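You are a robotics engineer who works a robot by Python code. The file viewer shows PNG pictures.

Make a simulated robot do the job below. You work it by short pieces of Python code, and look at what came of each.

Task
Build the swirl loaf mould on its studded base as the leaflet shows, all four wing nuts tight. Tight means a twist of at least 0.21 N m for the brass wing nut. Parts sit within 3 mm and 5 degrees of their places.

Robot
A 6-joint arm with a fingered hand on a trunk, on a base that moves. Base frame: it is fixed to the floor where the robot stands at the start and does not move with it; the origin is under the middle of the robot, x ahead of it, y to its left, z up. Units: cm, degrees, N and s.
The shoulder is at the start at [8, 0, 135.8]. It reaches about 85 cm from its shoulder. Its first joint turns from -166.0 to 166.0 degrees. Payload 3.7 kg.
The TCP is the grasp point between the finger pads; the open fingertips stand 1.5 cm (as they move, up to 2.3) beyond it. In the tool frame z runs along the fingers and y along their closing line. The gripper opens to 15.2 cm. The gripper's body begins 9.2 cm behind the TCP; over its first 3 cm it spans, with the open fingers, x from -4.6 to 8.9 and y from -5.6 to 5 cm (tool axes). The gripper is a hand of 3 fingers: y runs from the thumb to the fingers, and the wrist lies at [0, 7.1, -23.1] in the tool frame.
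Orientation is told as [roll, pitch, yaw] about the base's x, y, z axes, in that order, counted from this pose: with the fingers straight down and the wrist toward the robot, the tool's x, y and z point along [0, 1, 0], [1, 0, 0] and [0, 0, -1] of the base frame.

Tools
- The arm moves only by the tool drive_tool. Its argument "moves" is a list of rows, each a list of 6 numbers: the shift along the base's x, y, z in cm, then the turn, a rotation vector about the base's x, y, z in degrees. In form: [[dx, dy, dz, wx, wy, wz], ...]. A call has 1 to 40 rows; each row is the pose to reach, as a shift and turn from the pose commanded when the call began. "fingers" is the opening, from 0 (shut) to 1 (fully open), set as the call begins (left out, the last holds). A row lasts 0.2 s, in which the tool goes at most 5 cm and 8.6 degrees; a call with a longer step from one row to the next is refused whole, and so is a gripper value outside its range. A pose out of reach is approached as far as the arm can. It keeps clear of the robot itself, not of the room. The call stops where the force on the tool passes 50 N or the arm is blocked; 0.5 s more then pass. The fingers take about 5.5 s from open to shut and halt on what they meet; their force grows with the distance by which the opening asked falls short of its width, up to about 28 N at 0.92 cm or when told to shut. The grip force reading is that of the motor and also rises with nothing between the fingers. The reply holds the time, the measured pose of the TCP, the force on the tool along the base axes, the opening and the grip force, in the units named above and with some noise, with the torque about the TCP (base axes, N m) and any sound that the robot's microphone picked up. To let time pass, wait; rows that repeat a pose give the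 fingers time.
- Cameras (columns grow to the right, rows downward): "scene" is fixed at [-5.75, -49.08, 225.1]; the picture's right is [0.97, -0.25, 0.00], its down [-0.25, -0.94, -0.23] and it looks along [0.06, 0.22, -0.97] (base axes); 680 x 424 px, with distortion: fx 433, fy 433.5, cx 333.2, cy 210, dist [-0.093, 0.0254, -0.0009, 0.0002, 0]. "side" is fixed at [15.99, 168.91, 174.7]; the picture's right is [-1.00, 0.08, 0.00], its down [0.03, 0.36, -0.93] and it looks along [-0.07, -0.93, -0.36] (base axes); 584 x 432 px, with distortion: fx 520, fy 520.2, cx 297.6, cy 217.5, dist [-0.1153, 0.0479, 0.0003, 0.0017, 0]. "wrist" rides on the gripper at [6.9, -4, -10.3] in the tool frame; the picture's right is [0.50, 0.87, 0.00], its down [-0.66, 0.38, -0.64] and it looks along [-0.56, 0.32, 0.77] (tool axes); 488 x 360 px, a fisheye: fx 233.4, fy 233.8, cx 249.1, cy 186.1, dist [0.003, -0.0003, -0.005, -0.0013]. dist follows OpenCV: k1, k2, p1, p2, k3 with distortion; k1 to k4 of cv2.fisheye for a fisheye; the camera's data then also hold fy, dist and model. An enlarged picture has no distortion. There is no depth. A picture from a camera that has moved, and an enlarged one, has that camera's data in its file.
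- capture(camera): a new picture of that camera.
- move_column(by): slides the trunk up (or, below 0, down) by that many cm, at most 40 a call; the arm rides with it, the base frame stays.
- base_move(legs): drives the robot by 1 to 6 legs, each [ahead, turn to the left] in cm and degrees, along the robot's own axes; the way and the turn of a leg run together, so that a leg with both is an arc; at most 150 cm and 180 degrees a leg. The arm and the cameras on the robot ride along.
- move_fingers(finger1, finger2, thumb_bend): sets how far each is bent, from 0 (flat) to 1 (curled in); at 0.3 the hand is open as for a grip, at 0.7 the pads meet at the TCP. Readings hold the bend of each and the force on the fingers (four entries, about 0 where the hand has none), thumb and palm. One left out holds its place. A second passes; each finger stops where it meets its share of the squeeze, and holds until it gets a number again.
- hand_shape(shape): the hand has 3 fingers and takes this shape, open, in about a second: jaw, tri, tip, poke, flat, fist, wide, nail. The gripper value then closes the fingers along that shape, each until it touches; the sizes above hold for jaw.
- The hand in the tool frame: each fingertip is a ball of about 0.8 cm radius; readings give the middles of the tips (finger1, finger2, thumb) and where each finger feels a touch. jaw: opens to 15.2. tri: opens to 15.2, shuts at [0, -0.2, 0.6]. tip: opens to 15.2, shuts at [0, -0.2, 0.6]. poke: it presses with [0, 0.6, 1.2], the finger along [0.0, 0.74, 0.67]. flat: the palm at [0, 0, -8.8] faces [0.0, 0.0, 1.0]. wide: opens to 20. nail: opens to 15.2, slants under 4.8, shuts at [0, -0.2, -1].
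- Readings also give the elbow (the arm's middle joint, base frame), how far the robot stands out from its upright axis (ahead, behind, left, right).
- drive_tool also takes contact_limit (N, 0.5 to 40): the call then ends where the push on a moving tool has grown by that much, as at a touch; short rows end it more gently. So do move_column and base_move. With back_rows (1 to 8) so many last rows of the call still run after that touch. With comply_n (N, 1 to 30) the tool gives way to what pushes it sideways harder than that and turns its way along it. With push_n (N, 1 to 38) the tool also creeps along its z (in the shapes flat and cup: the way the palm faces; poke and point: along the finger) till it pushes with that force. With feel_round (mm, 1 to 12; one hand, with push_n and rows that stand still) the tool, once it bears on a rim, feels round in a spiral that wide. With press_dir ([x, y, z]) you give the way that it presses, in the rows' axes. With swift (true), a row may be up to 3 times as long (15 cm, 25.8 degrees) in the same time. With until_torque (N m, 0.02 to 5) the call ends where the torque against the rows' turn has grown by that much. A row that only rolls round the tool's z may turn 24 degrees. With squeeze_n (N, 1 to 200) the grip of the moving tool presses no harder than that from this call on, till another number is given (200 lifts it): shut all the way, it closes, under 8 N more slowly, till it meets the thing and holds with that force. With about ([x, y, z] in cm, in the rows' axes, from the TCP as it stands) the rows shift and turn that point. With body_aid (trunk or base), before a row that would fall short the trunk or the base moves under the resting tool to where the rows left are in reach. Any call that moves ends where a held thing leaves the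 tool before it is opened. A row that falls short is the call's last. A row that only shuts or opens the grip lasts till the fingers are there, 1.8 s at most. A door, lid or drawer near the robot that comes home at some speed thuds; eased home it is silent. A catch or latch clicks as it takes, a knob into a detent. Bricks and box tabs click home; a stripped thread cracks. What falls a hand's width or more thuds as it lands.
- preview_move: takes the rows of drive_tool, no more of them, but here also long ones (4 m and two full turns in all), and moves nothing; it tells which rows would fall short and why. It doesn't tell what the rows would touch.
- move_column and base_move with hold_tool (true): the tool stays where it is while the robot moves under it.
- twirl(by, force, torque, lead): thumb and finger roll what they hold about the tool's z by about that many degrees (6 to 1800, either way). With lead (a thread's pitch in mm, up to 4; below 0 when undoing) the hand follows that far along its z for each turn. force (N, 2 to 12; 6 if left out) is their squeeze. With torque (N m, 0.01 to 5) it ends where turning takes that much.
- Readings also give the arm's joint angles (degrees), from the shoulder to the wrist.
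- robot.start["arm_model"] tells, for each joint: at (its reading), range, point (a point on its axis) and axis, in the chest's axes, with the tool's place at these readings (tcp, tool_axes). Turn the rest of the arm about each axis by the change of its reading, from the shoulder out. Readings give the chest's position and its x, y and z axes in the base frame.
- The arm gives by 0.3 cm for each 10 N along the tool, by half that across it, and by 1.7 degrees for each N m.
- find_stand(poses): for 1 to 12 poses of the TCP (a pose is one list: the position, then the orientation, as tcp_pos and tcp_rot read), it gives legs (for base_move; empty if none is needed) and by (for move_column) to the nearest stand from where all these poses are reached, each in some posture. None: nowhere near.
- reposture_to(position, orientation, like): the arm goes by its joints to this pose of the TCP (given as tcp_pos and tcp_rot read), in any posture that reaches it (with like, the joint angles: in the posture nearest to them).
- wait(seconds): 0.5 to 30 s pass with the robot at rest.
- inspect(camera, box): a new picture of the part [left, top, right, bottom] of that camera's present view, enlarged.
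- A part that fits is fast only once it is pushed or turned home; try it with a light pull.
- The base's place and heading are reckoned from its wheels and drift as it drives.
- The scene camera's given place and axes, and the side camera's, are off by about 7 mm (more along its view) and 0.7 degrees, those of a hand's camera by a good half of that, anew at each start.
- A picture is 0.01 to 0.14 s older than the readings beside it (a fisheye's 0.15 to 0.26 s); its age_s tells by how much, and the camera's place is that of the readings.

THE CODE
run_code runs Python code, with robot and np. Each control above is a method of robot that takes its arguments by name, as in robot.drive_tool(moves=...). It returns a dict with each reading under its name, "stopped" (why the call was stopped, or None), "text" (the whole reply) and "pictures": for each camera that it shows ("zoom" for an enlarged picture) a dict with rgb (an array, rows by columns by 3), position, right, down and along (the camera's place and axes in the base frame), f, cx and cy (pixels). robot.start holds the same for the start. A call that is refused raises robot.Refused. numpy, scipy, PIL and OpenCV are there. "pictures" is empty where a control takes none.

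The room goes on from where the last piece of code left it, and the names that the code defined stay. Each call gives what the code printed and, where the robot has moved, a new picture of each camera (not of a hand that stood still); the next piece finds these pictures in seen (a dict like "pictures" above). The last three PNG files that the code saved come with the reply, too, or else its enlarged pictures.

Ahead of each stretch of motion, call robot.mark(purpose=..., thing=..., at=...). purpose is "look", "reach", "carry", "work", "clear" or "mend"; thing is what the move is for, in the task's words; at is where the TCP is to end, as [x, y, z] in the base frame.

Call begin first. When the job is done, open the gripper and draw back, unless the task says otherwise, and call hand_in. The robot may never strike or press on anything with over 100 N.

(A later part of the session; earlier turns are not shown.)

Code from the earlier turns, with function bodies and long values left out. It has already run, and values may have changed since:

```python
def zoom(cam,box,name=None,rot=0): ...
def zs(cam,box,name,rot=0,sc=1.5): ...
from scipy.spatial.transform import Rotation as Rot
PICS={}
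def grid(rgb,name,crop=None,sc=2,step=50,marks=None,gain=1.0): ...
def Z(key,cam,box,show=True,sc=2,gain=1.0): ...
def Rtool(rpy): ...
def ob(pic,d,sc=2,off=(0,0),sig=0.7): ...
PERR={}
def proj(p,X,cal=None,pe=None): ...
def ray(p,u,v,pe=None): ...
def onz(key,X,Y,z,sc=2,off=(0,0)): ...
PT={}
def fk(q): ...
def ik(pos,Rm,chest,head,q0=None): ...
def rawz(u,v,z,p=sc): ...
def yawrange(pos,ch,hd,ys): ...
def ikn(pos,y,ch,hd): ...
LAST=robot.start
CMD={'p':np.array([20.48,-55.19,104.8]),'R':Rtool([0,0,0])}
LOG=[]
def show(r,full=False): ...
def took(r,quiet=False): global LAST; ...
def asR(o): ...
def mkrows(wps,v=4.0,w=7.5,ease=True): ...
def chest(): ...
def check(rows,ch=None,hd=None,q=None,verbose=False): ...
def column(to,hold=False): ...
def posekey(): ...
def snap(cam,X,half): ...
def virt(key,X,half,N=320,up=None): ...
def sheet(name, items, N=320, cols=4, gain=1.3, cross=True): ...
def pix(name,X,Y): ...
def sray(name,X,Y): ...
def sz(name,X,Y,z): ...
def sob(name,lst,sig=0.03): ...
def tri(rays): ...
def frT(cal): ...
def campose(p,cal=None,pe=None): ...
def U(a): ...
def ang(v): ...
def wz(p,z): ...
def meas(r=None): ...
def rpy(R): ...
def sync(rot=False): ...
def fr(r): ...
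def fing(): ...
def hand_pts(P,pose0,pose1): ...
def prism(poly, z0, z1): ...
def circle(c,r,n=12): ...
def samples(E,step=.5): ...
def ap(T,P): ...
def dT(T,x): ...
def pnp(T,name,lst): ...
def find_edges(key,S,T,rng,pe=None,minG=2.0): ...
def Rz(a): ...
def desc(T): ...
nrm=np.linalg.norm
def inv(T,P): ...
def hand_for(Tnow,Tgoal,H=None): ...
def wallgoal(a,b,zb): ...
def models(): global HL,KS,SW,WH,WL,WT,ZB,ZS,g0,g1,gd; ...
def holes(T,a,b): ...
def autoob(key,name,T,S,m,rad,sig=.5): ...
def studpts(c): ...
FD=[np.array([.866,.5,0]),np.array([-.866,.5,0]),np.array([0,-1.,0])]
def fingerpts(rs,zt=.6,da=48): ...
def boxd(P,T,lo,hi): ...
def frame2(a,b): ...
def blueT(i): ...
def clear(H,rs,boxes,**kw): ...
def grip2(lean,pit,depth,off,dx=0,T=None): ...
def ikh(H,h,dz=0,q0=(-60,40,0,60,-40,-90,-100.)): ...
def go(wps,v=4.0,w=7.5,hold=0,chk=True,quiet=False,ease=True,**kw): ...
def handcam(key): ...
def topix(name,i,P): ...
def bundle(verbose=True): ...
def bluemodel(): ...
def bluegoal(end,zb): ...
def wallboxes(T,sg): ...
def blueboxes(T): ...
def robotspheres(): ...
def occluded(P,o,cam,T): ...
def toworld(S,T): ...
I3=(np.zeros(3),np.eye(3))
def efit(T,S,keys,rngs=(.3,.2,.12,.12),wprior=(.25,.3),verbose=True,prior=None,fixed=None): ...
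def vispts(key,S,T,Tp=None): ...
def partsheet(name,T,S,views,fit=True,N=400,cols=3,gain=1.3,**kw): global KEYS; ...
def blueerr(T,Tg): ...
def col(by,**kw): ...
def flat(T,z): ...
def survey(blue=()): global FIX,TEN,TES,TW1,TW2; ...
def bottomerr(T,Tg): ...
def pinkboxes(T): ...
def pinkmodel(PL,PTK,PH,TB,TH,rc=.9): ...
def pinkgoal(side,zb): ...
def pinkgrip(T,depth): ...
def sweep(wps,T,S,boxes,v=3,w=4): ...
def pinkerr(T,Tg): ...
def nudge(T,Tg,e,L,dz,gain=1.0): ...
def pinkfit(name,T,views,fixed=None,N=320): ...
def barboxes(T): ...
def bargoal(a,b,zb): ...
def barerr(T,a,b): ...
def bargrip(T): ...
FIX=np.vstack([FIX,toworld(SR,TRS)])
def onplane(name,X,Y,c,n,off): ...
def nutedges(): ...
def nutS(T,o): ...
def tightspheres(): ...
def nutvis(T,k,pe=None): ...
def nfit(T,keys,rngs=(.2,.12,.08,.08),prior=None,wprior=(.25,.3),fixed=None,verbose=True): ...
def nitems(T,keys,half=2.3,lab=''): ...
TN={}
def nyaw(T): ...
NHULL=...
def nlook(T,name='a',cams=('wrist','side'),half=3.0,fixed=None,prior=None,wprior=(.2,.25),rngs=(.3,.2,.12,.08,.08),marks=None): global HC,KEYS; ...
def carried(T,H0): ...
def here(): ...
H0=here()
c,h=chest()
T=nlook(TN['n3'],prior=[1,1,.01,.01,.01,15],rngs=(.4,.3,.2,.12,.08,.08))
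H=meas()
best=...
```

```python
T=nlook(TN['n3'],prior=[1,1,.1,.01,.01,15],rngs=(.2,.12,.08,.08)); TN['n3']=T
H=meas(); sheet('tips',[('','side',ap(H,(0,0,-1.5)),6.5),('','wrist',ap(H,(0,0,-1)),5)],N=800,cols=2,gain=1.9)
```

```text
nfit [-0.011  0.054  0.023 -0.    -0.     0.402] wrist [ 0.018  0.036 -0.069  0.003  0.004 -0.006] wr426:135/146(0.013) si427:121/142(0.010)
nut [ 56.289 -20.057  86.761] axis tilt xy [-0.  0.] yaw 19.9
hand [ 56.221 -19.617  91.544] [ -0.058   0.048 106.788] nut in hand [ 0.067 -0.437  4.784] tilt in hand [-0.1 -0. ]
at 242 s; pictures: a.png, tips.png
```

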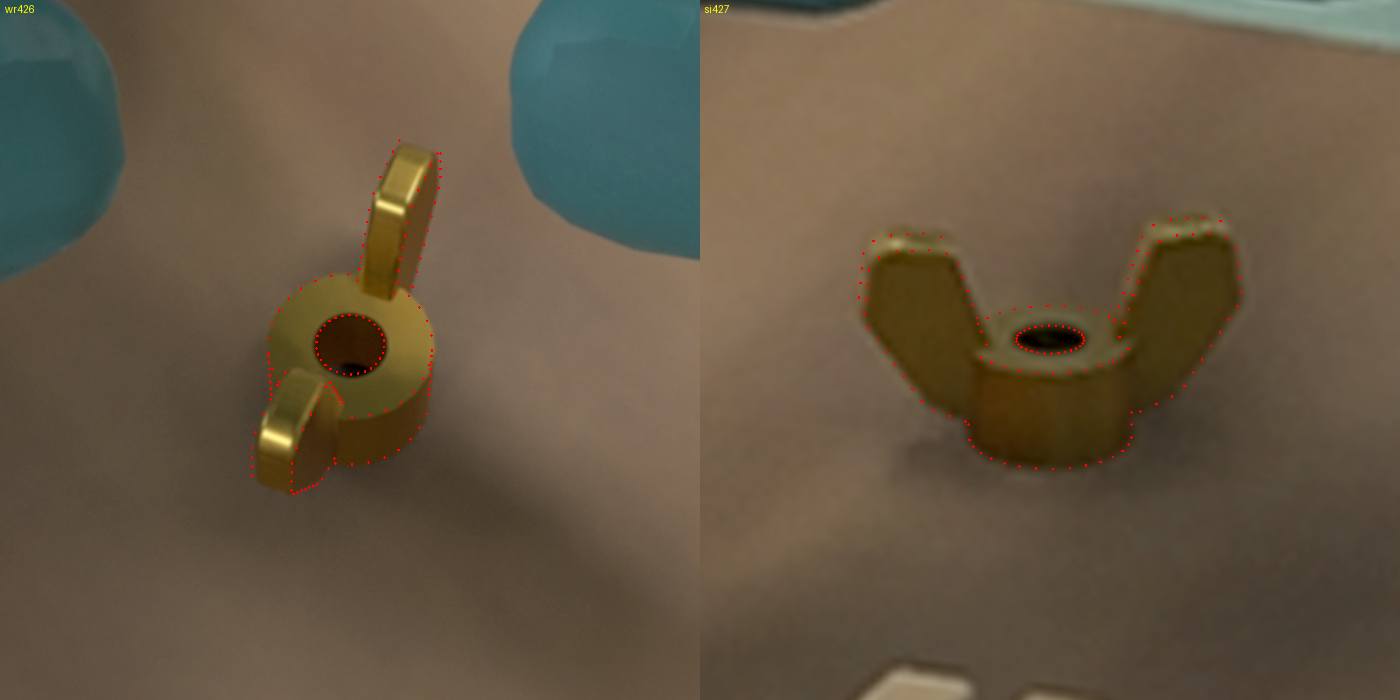

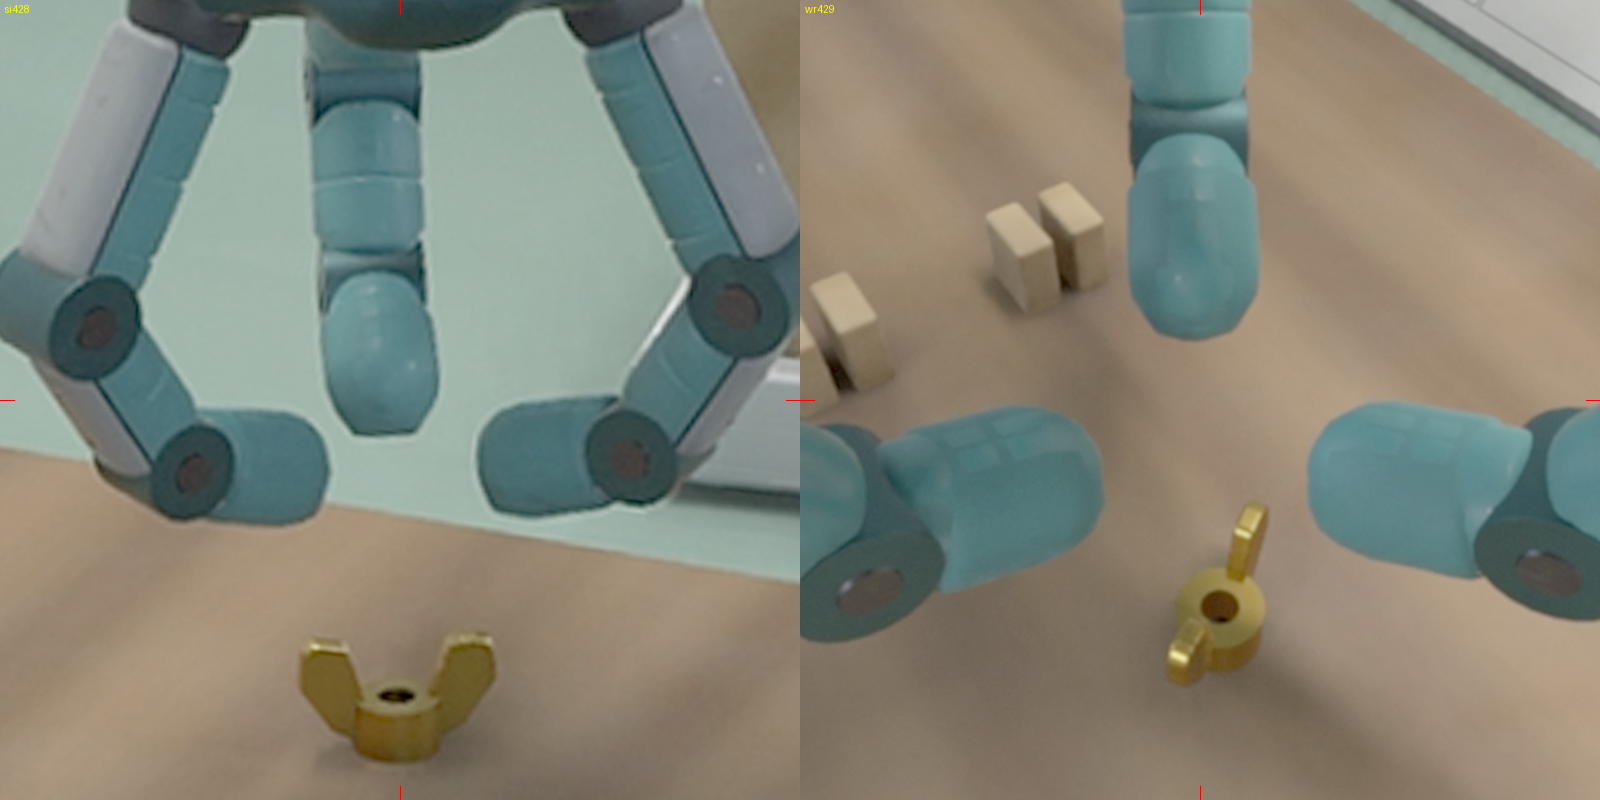

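```python
psi=nyaw(T)+90; off=HC[0]-CMD['p']; G=T[0]+.25*U(psi)-[off[0],off[1],0]; G[2]=86.67
go([(G+[0,0,2.5],psi),(G+[0,0,.55],psi)],v=1.6,contact_limit=3)
go([(G+[0,0,-.3],None)],v=.12,ease=False,contact_limit=2.0); fing()
```

```text
j3 min 83 j5 min -98 j6 -111..-108 elbow z min 107
t 243.8 pos [ 56.13 -19.86  87.24] rot [  0.1  -0.1 109.8] F [-0.1 -0.3  0.1] T [ 0.   -0.02 -0.01] w 3.12 ff 0.1 [0.  0.  0.  0.1 0.  0.1]  
    joints allow a turn about the tool's z of: [40.0, -60.0]
  dev [ 0.038  0.049 -0.022] [ 0.015  0.125 -0.095]
  j3 min 82 j5 min -93 j6 -108..-107 elbow z min 107
t 245.9 pos [ 56.21 -20.03  86.68] rot [  0.1   0.  109.8] F [0.3 0.1 1.1] T [-0.04 -0.04 -0.02] w 3.14 ff 0.0 [0.  0.  0.  0.  0.9 0. ] STOP stopped in row 8: the force on the tool changed by as much as was asked; the commanded pose now lies on the row's line, as far along as the tool got
    touch: [-, -, [-0.01, -2.27, -0.19]]
    joints allow a turn about the tool's z of: [40.0, -60.0]
    stopped in row 8: the force on the tool changed by as much as was asked; the commanded pose now lies on the row's line, as far along as the tool got
  dev [ 0.024 -0.047  0.262] [-0.048  0.083 -0.088]
  synced
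  r [2.333 2.31  2.341] z [-1.02 -1.06 -1.09] [0.68, 0.68, 0.54]
at 246 s; pictures: scene, wrist, side
```

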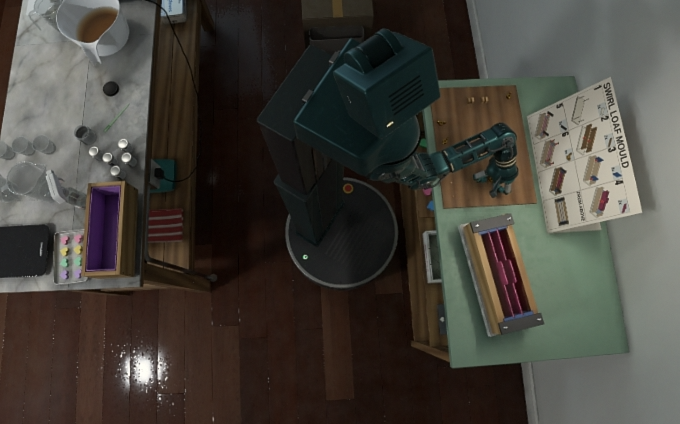

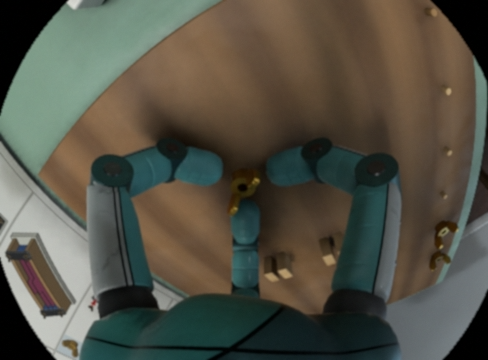

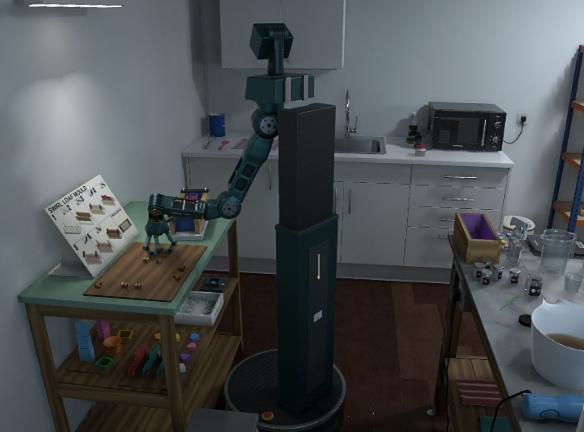

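```python
go([(CMD['p'],None)],hold=3,fingers=0,squeeze_n=5,push_n=3,chk=False)
fing(); print(LAST['fingertips']); T=nlook(T)
```

```text
t 248.6 pos [ 56.02 -19.97  86.53] rot [  0.    0.  109.8] F [0.  0.7 1.9] T [ 0.   -0.03  0.01] w 1.26 ff 5.1 [2.4 4.9 0.  0.  6.8 0. ]  
    mean force: [-0.33, -0.34, 3.24]
    touch: [[0.83, 0.11, -1.17], [-0.99, 0.16, -0.95], [-0.05, -1.13, -0.77]]
    joints allow a turn about the tool's z of: [40.0, -60.0]
  dev [-0.1    0.01  -0.075] [-0.069 -0.048 -0.106]
  synced
  r [1.279 1.415 1.51 ] z [-1.1  -1.04 -1.  ] [0.73, 0.73, 0.58]
[[1.13, 0.6, -1.1], [-1.23, 0.7, -1.04], [0.0, -1.51, -1.0]]
nfit [-0.01  -0.173 -0.046  0.468 -0.323  2.021] wrist [ 0.019  0.027 -0.051 -0.004  0.002 -0.003] wr430:95/105(0.015) si431:35/43(0.012)
nut [ 56.279 -20.23   86.715] axis tilt xy [-0.3 -0.5] yaw 21.9
hand [ 56.118 -20.029  86.534] [  0.064   0.103 109.746] nut in hand [-0.083 -0.245 -0.18 ] tilt in hand [ 0.5 -0.4]
at 249 s; pictures: scene, wrist, side, a.png
```

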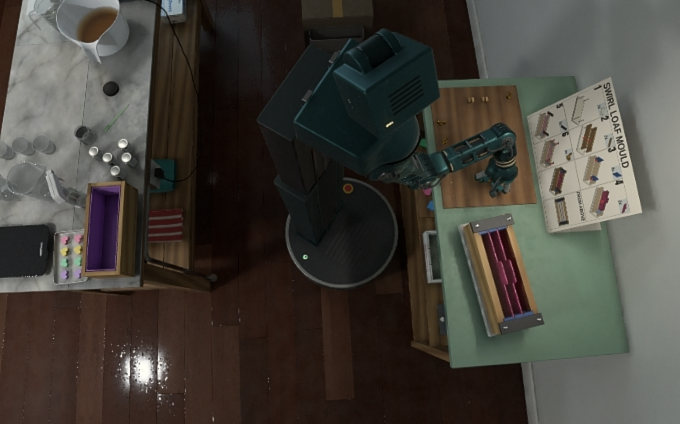

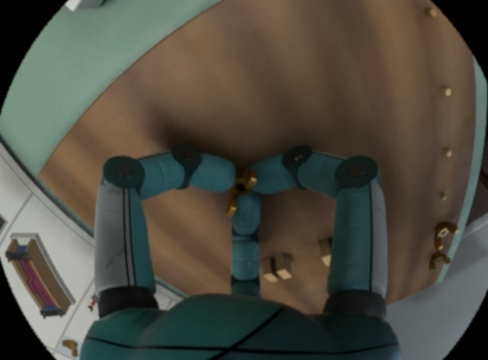

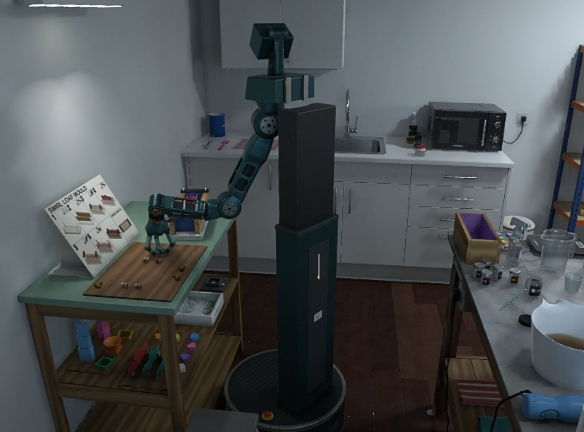

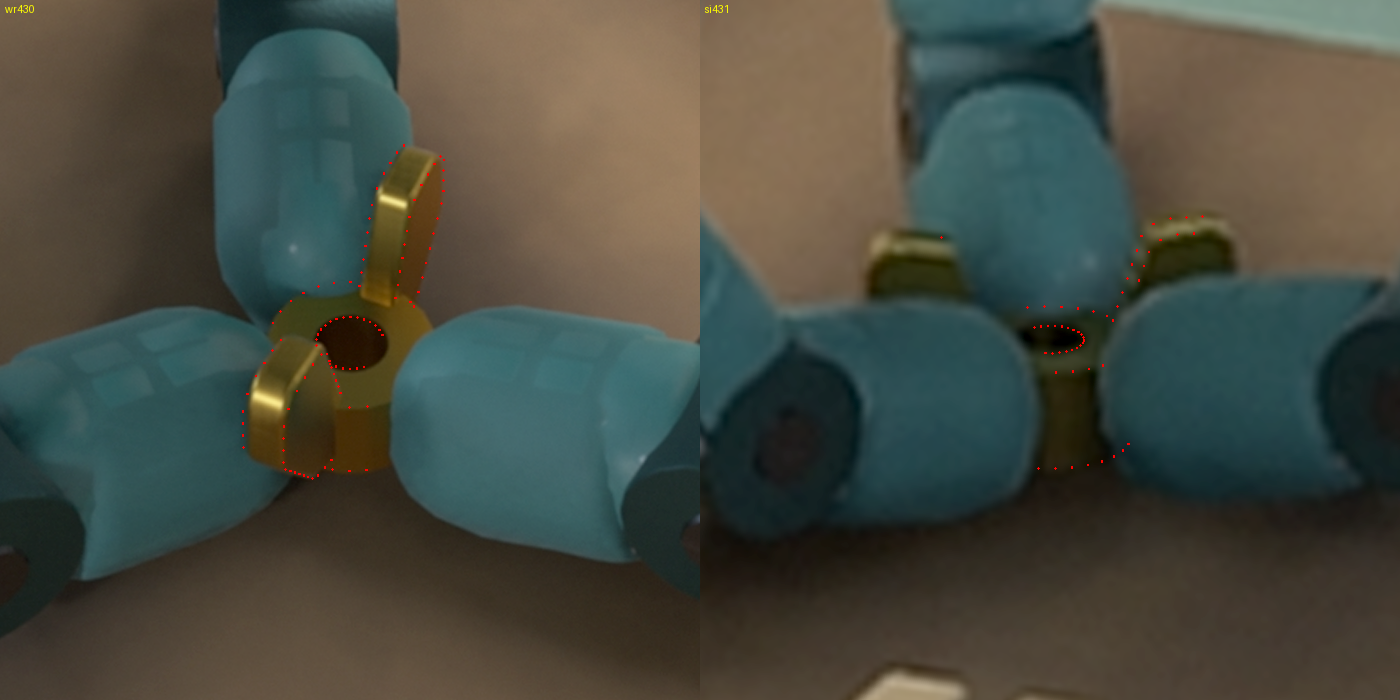

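```python
robot.mark(purpose='carry',thing='brass wing nut',at=(PT['tC']+[0,0.3,-.3]).round(2).tolist())
H0=here(); go([(CMD['p']+[0,0,.9],None)],v=.3,hold=4)
fing(); T=nlook(carried(T,H0))
```

```text
j3 min 82 j5 min -93 j6 -108..-108 elbow z min 107
t 250.7 pos [ 56.12 -20.03  87.27] rot [  0.1  -0.1 109.8] F [ 0.8 -0.4 -0.5] T [ 0.03  0.   -0.01] w 1.27 ff 5.2 [1.7 3.6 0.1 0.  4.6 0. ]  
    mean force: [-0.14, 0.09, -0.21]
    touch: [[0.86, -0.01, -1.02], [-0.94, 0.12, -0.96], [-0.12, -0.91, -0.96]]
    joints allow a turn about the tool's z of: [40.0, -60.0]
  dev [ 0.095 -0.033 -0.141] [ 0.032  0.056 -0.16 ]
  r [1.329 1.372 1.51 ] z [-1.02 -1.12 -1.  ] [0.73, 0.73, 0.58]
nfit [ 0.081  0.043 -0.132  2.245 -0.223 -0.353] wrist [-0.017  0.021 -0.057 -0.002  0.013  0.002] wr432:99/112(0.012) si433:31/44(0.011)
nut [ 56.359 -20.187  87.483] axis tilt xy [-0.5 -2.7] yaw 21.5
hand [ 56.235 -19.984  87.266] [  0.122   0.033 109.774] nut in hand [-0.048 -0.234 -0.217] tilt in hand [ 1.6 -2.4]
at 251 s; pictures: scene, wrist, side, a.png
```

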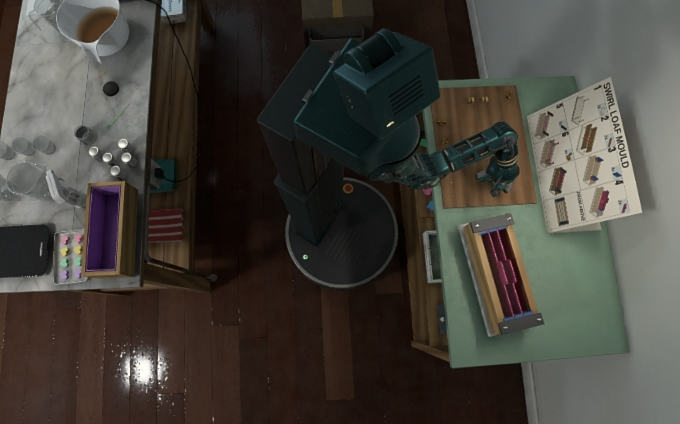

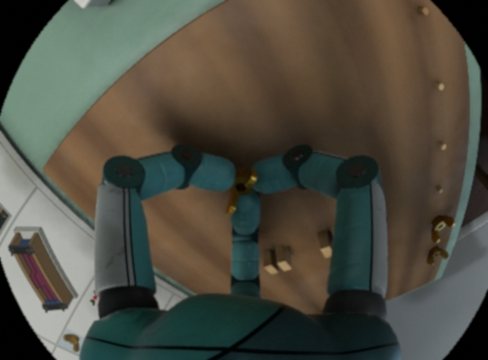

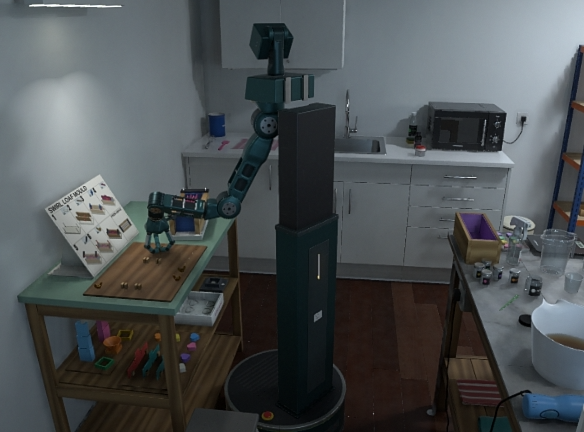

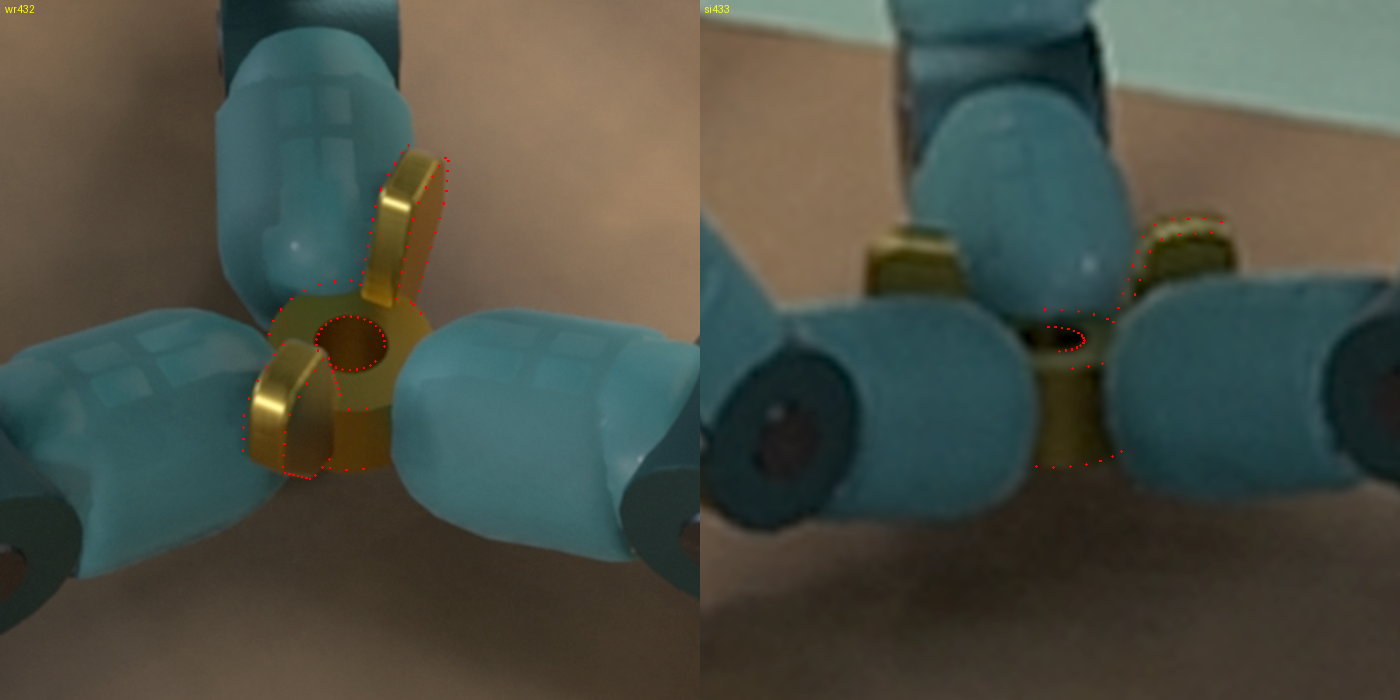

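```python
took(robot.wait(seconds=1.5)); fing(); T=nlook(T)
```

```text
t 252.2 pos [ 56.12 -20.03  87.26] rot [  0.1  -0.1 109.8] F [ 0.1  0.8 -0.1] T [ 0.   -0.02  0.03] w 1.25 ff 5.5 [2.  3.9 0.  0.1 5.  0. ]  
    mean force: [0.11, 0.19, 0.06]
    touch: [[0.91, 0.09, -1.15], [-0.94, 0.05, -0.97], [-0.16, -0.85, -0.99]]
  r [1.233 1.372 1.51 ] z [-1.14 -1.12 -1.  ] [0.73, 0.73, 0.58]
nfit [ 0.016 -0.004  0.011 -1.14  -0.339  0.002] wrist [-0.01   0.025 -0.062 -0.002  0.011  0.002] wr434:99/113(0.013) si435:26/33(0.008)
nut [ 56.375 -20.191  87.494] axis tilt xy [-0.9 -1.6] yaw 21.5
hand [ 56.241 -19.98   87.26 ] [  0.125   0.036 109.773] nut in hand [-0.054 -0.244 -0.233] tilt in hand [ 1.5 -1.2]
at 252 s; pictures: scene, wrist, side, a.png
```

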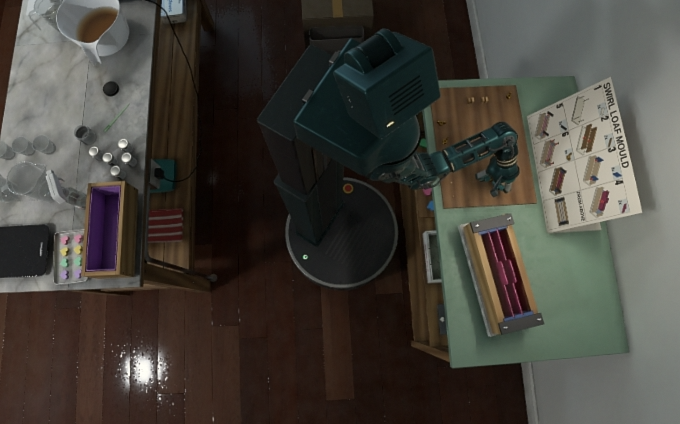

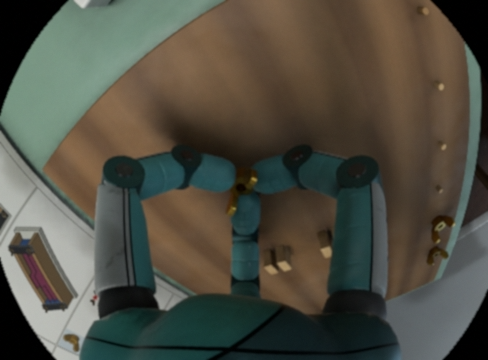

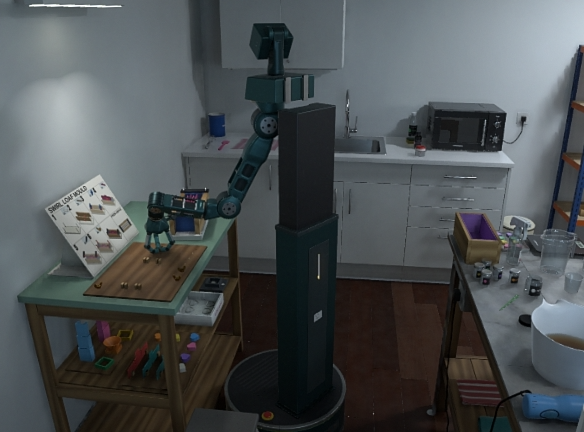

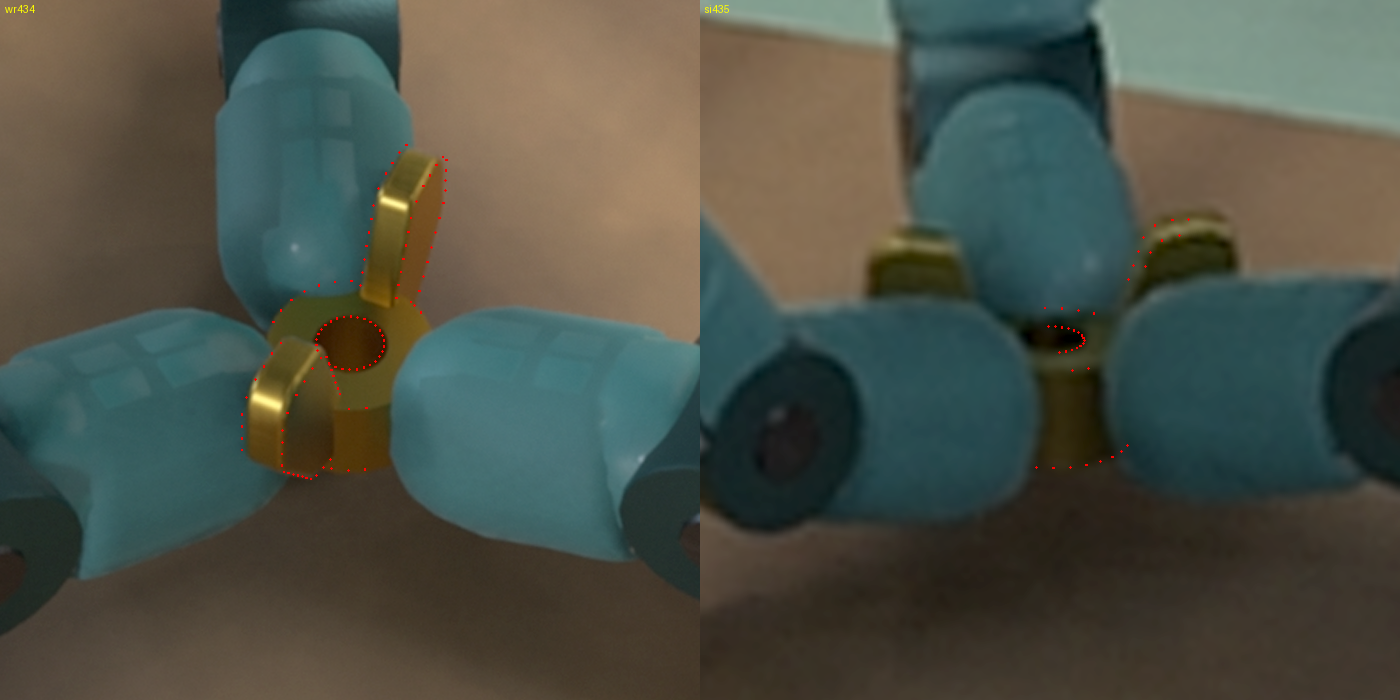

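```python
def ngoal(T,stud,psi,dz):
    # hand pose that stands the held nut upright over a stud
    dy=psi-rpy(CMD['R'])[2]; return hand_for(T,(PT[stud]+[0,0,dz],Rz(nyaw(T)+dy)))
def studS(k):
    E=circle(PT[k],.2,10); return samples(E)
P,R=ngoal(T,'tC',107,.8); print(P,rpy(R))
H0=here(); p=CMD['p']
go([(p+[0.2,-.6,7],None),([56.5,-25,100.3],None),([55.5,-38,101.5],None),([52,-58,101.3],R),(P+[3,.6,1.2],R),(P,R)],v=3.8,hold=3)
fing(); T=nlook(carried(T,H0),fixed=np.vstack([FIX,studS('tC')]),wprior=(.4,.4),rngs=(.4,.25,.15,.08,.08),half=3.5); print('err',T[0]-PT['tC'])
```

```text
[ 40.737 -65.515  99.413] [  1.37   1.18 107.  ]
  j3 min 77 j5 min -109 j6 -166..-111 elbow z min 108
t 256.9 pos [ 40.77 -65.48  99.26] rot [  1.4   1.1 106.8] F [-1.   0.6 -0.7] T [ 0.02 -0.02  0.02] w 1.25 ff 5.4 [2.  3.9 0.  0.  5.  0.1]  
    mean force: [-0.34, 0.05, -0.16]
    touch: [[0.93, 0.11, -1.05], [-0.96, 0.08, -1.01], [-0.06, -0.94, -0.99]]
    joints allow a turn about the tool's z of: [110.0, 0.0]
  dev [ 0.005 -0.04  -0.136] [ 0.035  0.028 -0.183]
  r [1.233 1.372 1.51 ] z [-1.14 -1.12 -1.  ] [0.73, 0.73, 0.58]
nfit [-0.199 -0.045  0.134 -2.046  0.414  0.459] wrist [ 0.01   0.082  0.168 -0.297  0.183  0.057] wr436:87/109(0.015) wr436f:308/406(0.014) si437:23/35(0.012)
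nut [ 40.88  -65.74   99.584] axis tilt xy [0.4 2. ] yaw 19.1
hand [ 40.687 -65.536  99.449] [  1.573   1.324 106.771] nut in hand [-0.123 -0.254 -0.132] tilt in hand [0.6 0.5]
err [-0.199 -0.045  0.934]
at 257 s; pictures: scene, wrist, side, a.png
```

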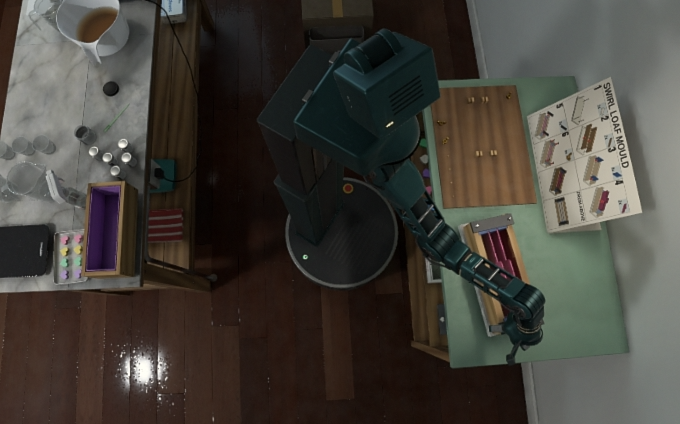

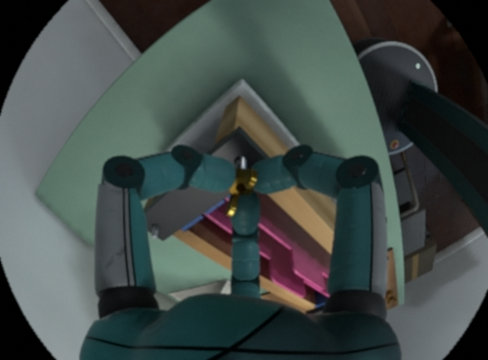

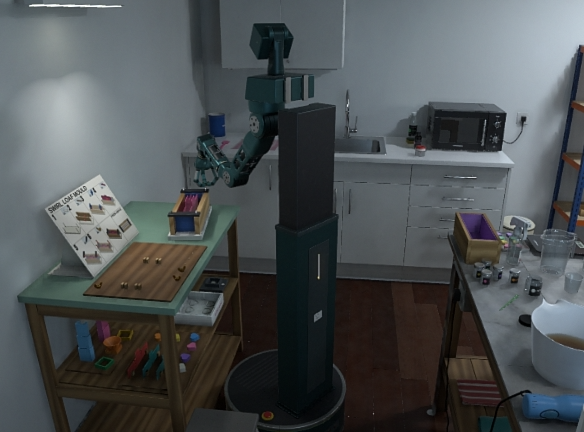

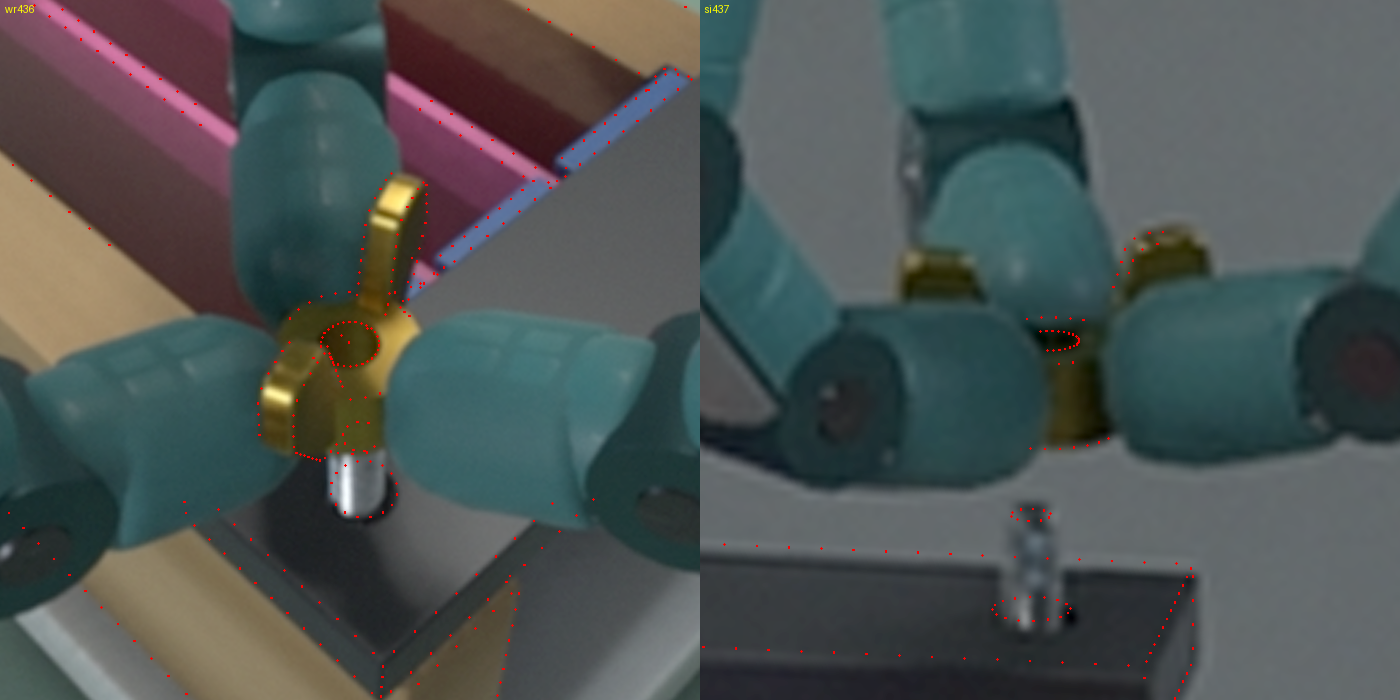

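```python
def studsil(X,o,z0=-1.05,z1=-.25):
    a=np.arctan2(*(o-X)[1::-1]); v=(o-X)/nrm(o-X); S=[]
    for s in(1,-1): S+=[np.r_[X+[.295*np.cos(a+s*np.pi/2),.295*np.sin(a+s*np.pi/2),z],0,0,1,v,v] for z in np.linspace(z0,z1,10)]
    return np.array(S)
def hidden_by_nut(P,o,T):
    q=inv(T,o); Q=inv(T,P); V=q-Q; V/=nrm(V,axis=1)[:,None]; h=np.zeros(len(P),bool)
    for Eq in NHULL:
        d=Q@Eq[:,:3].T+Eq[:,3]-.04; k=V@Eq[:,:3].T; k=np.where(abs(k)<1e-9,1e-9,k); t=-d/k
        ta=np.where(k<0,t,-9e9).max(1); tb=np.where(k>0,t,9e9).min(1); h|=(tb>ta)&(tb>0)
    return h
def studfit(stud,keys,T):
    X=PT[stud].copy()
    for rng in(.12,.07,.07):
        A=[];b=[];pts={};info=[]
        for k in keys:
            pe=PERR.get(PICS[k].get('pose')); o=campose(PICS[k],None,pe)[0]; S=studsil(X,o); ok=~hidden_by_nut(S[:,:3],o,T); pts[k]=S[ok,:3]; v=np.cross([0,0,1],o-X); v/=nrm(v); m=[]
            for s in(slice(0,10),slice(10,20)):
                S_=S[s][ok[s]]; f=find_edges(k,S_,I3,rng,pe,minG=1.0) if len(S_) else []
                if len(f)>=2: m.append(np.median([(Q-S_[i,:3])@v for i,Q,n,o_ in f]))
            if len(m)==2: A.append(v[:2]); b.append(np.mean(m)); info.append((k,np.round(m,3).tolist()))
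        A=np.vstack(A+[np.eye(2)*.15]); b=np.r_[b,(PT[stud]-X)[:2]*.15]; X[:2]+=np.linalg.lstsq(A,b,rcond=None)[0]
    print('stud shift',(X-PT[stud])[:2],info); return X,pts
def slook(T,stud,name='a',half=2.3,prior=(3,3,3,3,3,10),rngs=(.3,.2,.12,.08,.08)):
    global KEYS,HC,XS
    c=ap(T,(0,0,.4)); kw=snap('wrist',c,7); KEYS=ks=[snap(k,c,half+.3) for k in('wrist','side')]
    T=nfit(T,[kw]+ks,rngs=rngs,prior=list(prior),wprior=(.3,.3),fixed=FIX); XS,pts=studfit(stud,ks,T)
    sheet(name,[(a[0],a[1],ap(T,(0,0,.3)),half,np.vstack([a[4],pts[a[1]]])) for a in nitems(T,ks)],N=700,cols=2,cross=False)
    HC=handcam(ks[0]); print('nut-stud',T[0]-XS,'tilt xy',np.degrees(T[1][:2,2]).round(1),'yaw %.1f'%nyaw(T),'| in hand',inv(HC,T[0]),np.degrees((HC[1].T@T[1][:,2])[:2]).round(1),'| hand-cmd',HC[0]-CMD['p'])
    return T
T=slook(T,'tC')
```

```text
nfit [-0.008 -0.013 -0.01   0.343  0.387  0.076] wrist [ 0.024  0.036  0.142 -0.158  0.177  0.136] wr438:87/104(0.015) wr438f:303/418(0.020) wr439:85/111(0.015) wr439f:96/142(0.017) si440:25/36(0.019)
stud shift [-0.009  0.041] [('wr439', [0.011, -0.013]), ('si440', [0.009, -0.01])]
nut-stud [-0.198 -0.1    0.924] tilt xy [0.8 1.7] yaw 19.2 | in hand [-0.108 -0.252 -0.133] [0.3 0.2] | hand-cmd [-0.043 -0.031  0.025]
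at 257 s; pictures: a.png
```

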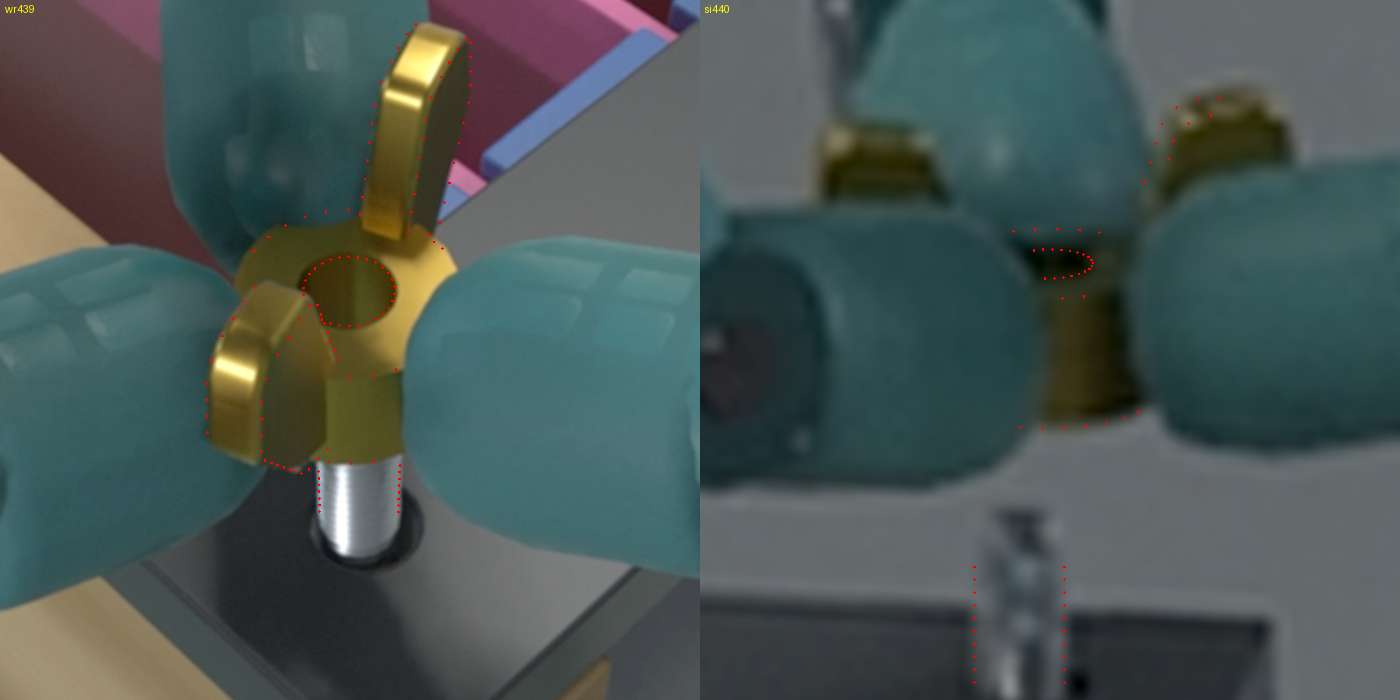

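```python
def align(T,dz,g=.6,extra=(0,0,0)):
    a=T[1][:,2]; rv=np.cross(a,[0,0,1])*g
    if np.degrees(nrm(rv))<.5: rv=rv*0
    Tg=(XS+[0,0,dz]+np.array(extra),Rot.from_rotvec(rv).as_matrix()@T[1]); H0=here()
    go([hand_for(T,Tg)],v=.4,hold=3); return carried(T,H0)
T=slook(align(T,.3),'tC')
```

```text
j3 min 82 j5 min -80 j6 -165..-165 elbow z min 113
t 258.4 pos [ 40.98 -65.42  98.76] rot [  0.8   0.2 106.7] F [ 0.   0.1 -1.1] T [-0.02  0.02  0.  ] w 1.25 ff 5.1 [2.  3.9 0.1 0.  5.  0. ]  
    mean force: [-0.1, 0.27, -0.21]
    touch: [[0.89, 0.11, -1.11], [-0.93, 0.15, -0.98], [-0.09, -0.86, -0.97]]
    joints allow a turn about the tool's z of: [100.0, 0.0]
  dev [ 0.   -0.07 -0.02] [-0.001  0.218 -0.249]
nfit [ 0.055  0.053  0.073  1.219 -0.675 -0.231] wrist [ 0.011 -0.05   0.185 -0.188  0.046  0.115] wr441:80/106(0.012) wr441f:292/409(0.021) wr442:90/112(0.014) wr442f:88/136(0.020) si443:19/38(0.030)
stud shift [-0.011  0.048] [('wr442', [0.011, -0.014]), ('si443', [0.008, -0.009])]
nut-stud [0.058 0.046 0.373] tilt xy [-0.4 -0.5] yaw 19.0 | in hand [-0.131 -0.224 -0.119] [ 1.4 -0.8] | hand-cmd [-0.002 -0.012  0.112]
at 258 s; pictures: scene, wrist, side, a.png
```

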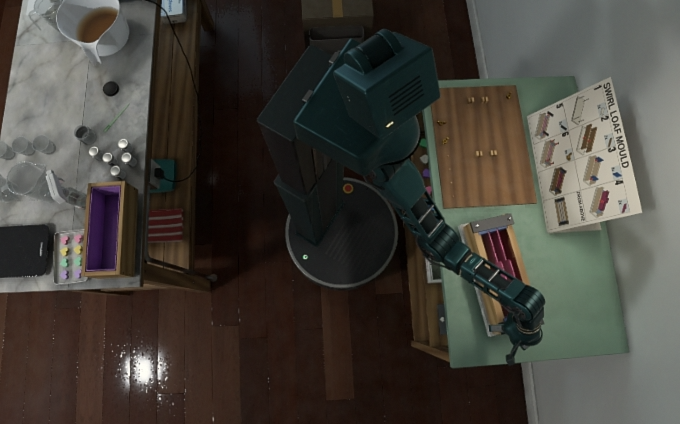

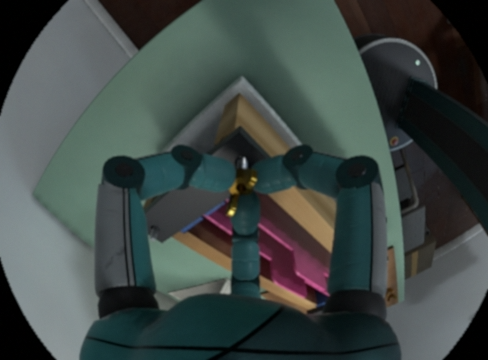

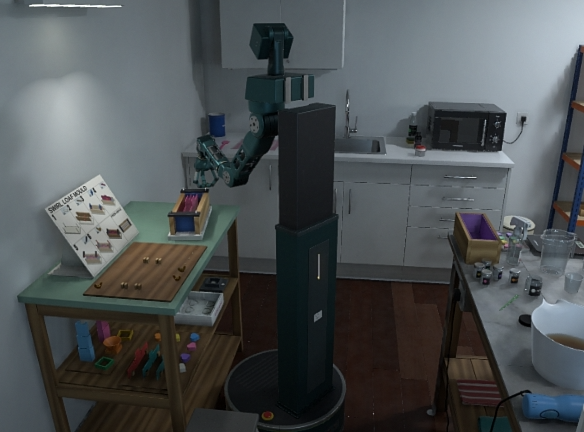

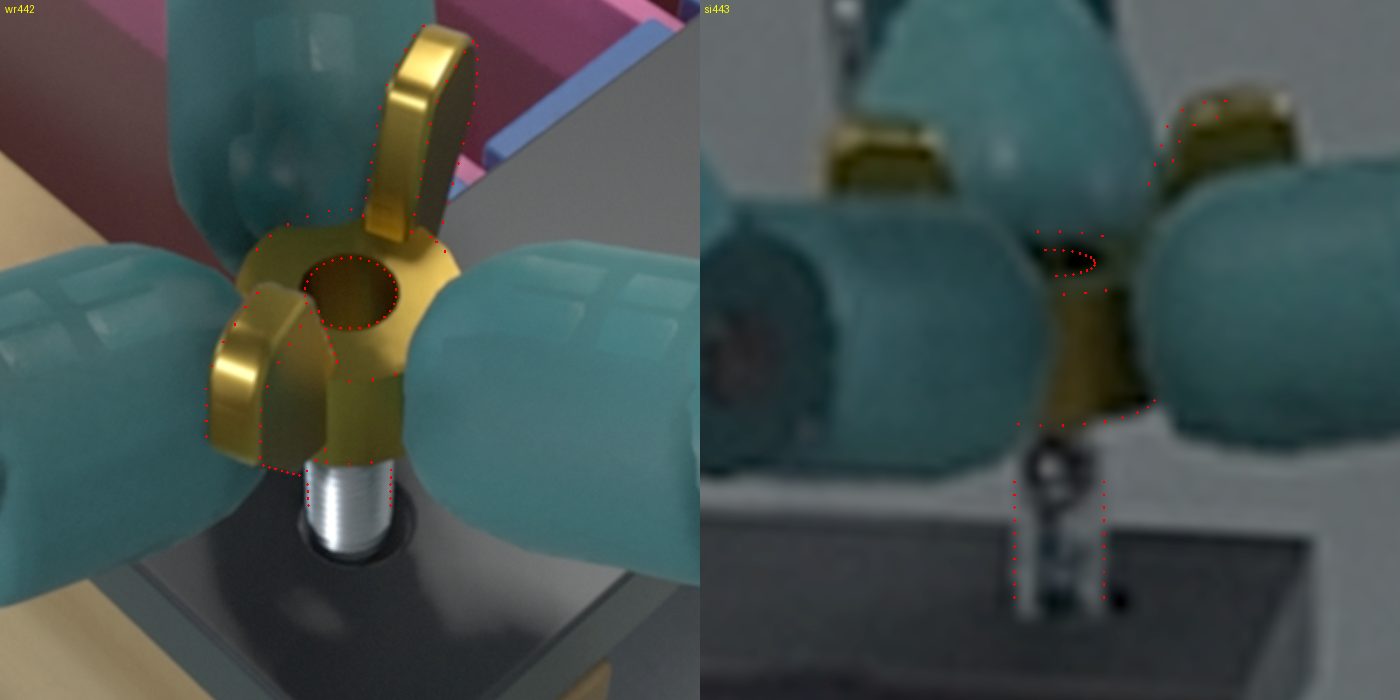

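```python
def tightspheres():
    H=meas(); S=[]
    for d,t in zip(FD,np.array(LAST['fingertips'])):
        r=np.hypot(*t[:2]); da=np.radians(np.interp(t[2],[-1,.6],[80,48])); t2=np.array([r,t[2]]); j2=t2+2.1*np.array([np.sin(da),-np.cos(da)]); b=np.array([3.9,-8.9])
        L=min(nrm(b-j2),8.59); e=(b-j2)/nrm(b-j2); a=(L*L+3.5**2-5.1**2)/(2*L); n=np.array([-e[1],e[0]]); n*=np.sign(n[0]); j1=j2+a*e+np.sqrt(3.5**2-a*a)*n
        J=[d*q[0]+[0,0,q[1]] for q in(t2+[.2,0],j2,j1,b)]
        for a,b,ra,rb in zip(J[:-1],J[1:],(1.0,1.15,1.15),(1.1,1.15,1.15)): S+=[np.r_[ap(H,a+(b-a)*u),ra+(rb-ra)*u] for u in np.linspace(0,1,9)]
    return np.array(S),robotspheres()[1]
T=slook(T,'tC',name='b')
z0=meas()[0][2]; col(-.9,contact_limit=2.0); dz=meas()[0][2]-z0; print(dz); fing()
T=slook((T[0]+[0,0,dz],T[1]),'tC')
```

```text
nfit [-0.025 -0.033  0.022 -0.91   0.318  0.09 ] wrist [-0.002 -0.049  0.182 -0.207  0.016  0.098] wr444:93/107(0.011) wr444f:326/447(0.019) wr445:93/116(0.016) wr445f:93/133(0.017) si446:34/67(0.029)
stud shift [-0.013  0.042] [('wr445', [0.012, -0.015]), ('si446', [0.006, -0.007])]
nut-stud [0.034 0.02  0.395] tilt xy [-0.   0.4] yaw 19.1 | in hand [-0.104 -0.246 -0.142] [ 0.9 -0.1] | hand-cmd [-0.008 -0.016  0.11 ]
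t 259.8 pos [ 40.8  -65.36  97.78] rot [  0.8   0.2 106.7] F [ 0.1  0.  -0.7] T [-0.01  0.05 -0.05] w 1.25 ff 5.0 [2.1 3.8 0.1 0.1 4.9 0. ]  
    touch: [[0.91, 0.1, -1.05], [-0.98, 0.07, -1.05], [-0.15, -0.91, -1.06]]
-0.9273953768163352
  r [1.233 1.372 1.51 ] z [-1.14 -1.12 -1.  ] [0.73, 0.73, 0.58]
nfit [-0.022 -0.019 -0.036  0.088 -0.202 -0.187] wrist [-0.075 -0.001  0.118 -0.079 -0.015  0.111] wr447:79/110(0.016) wr447f:275/423(0.019) wr448:100/116(0.017) wr448f:83/109(0.017) si449:44/65(0.017)
stud shift [0.02  0.002] [('si449', [0.032, -0.033])]
nut-stud [-0.021  0.041 -0.568] tilt xy [-0.2  0.3] yaw 18.9 | in hand [-0.1   -0.237 -0.126] [ 1.1 -0. ] | hand-cmd [-0.024 -0.042  0.063]
at 260 s; pictures: scene, wrist, side, b.png, a.png
```

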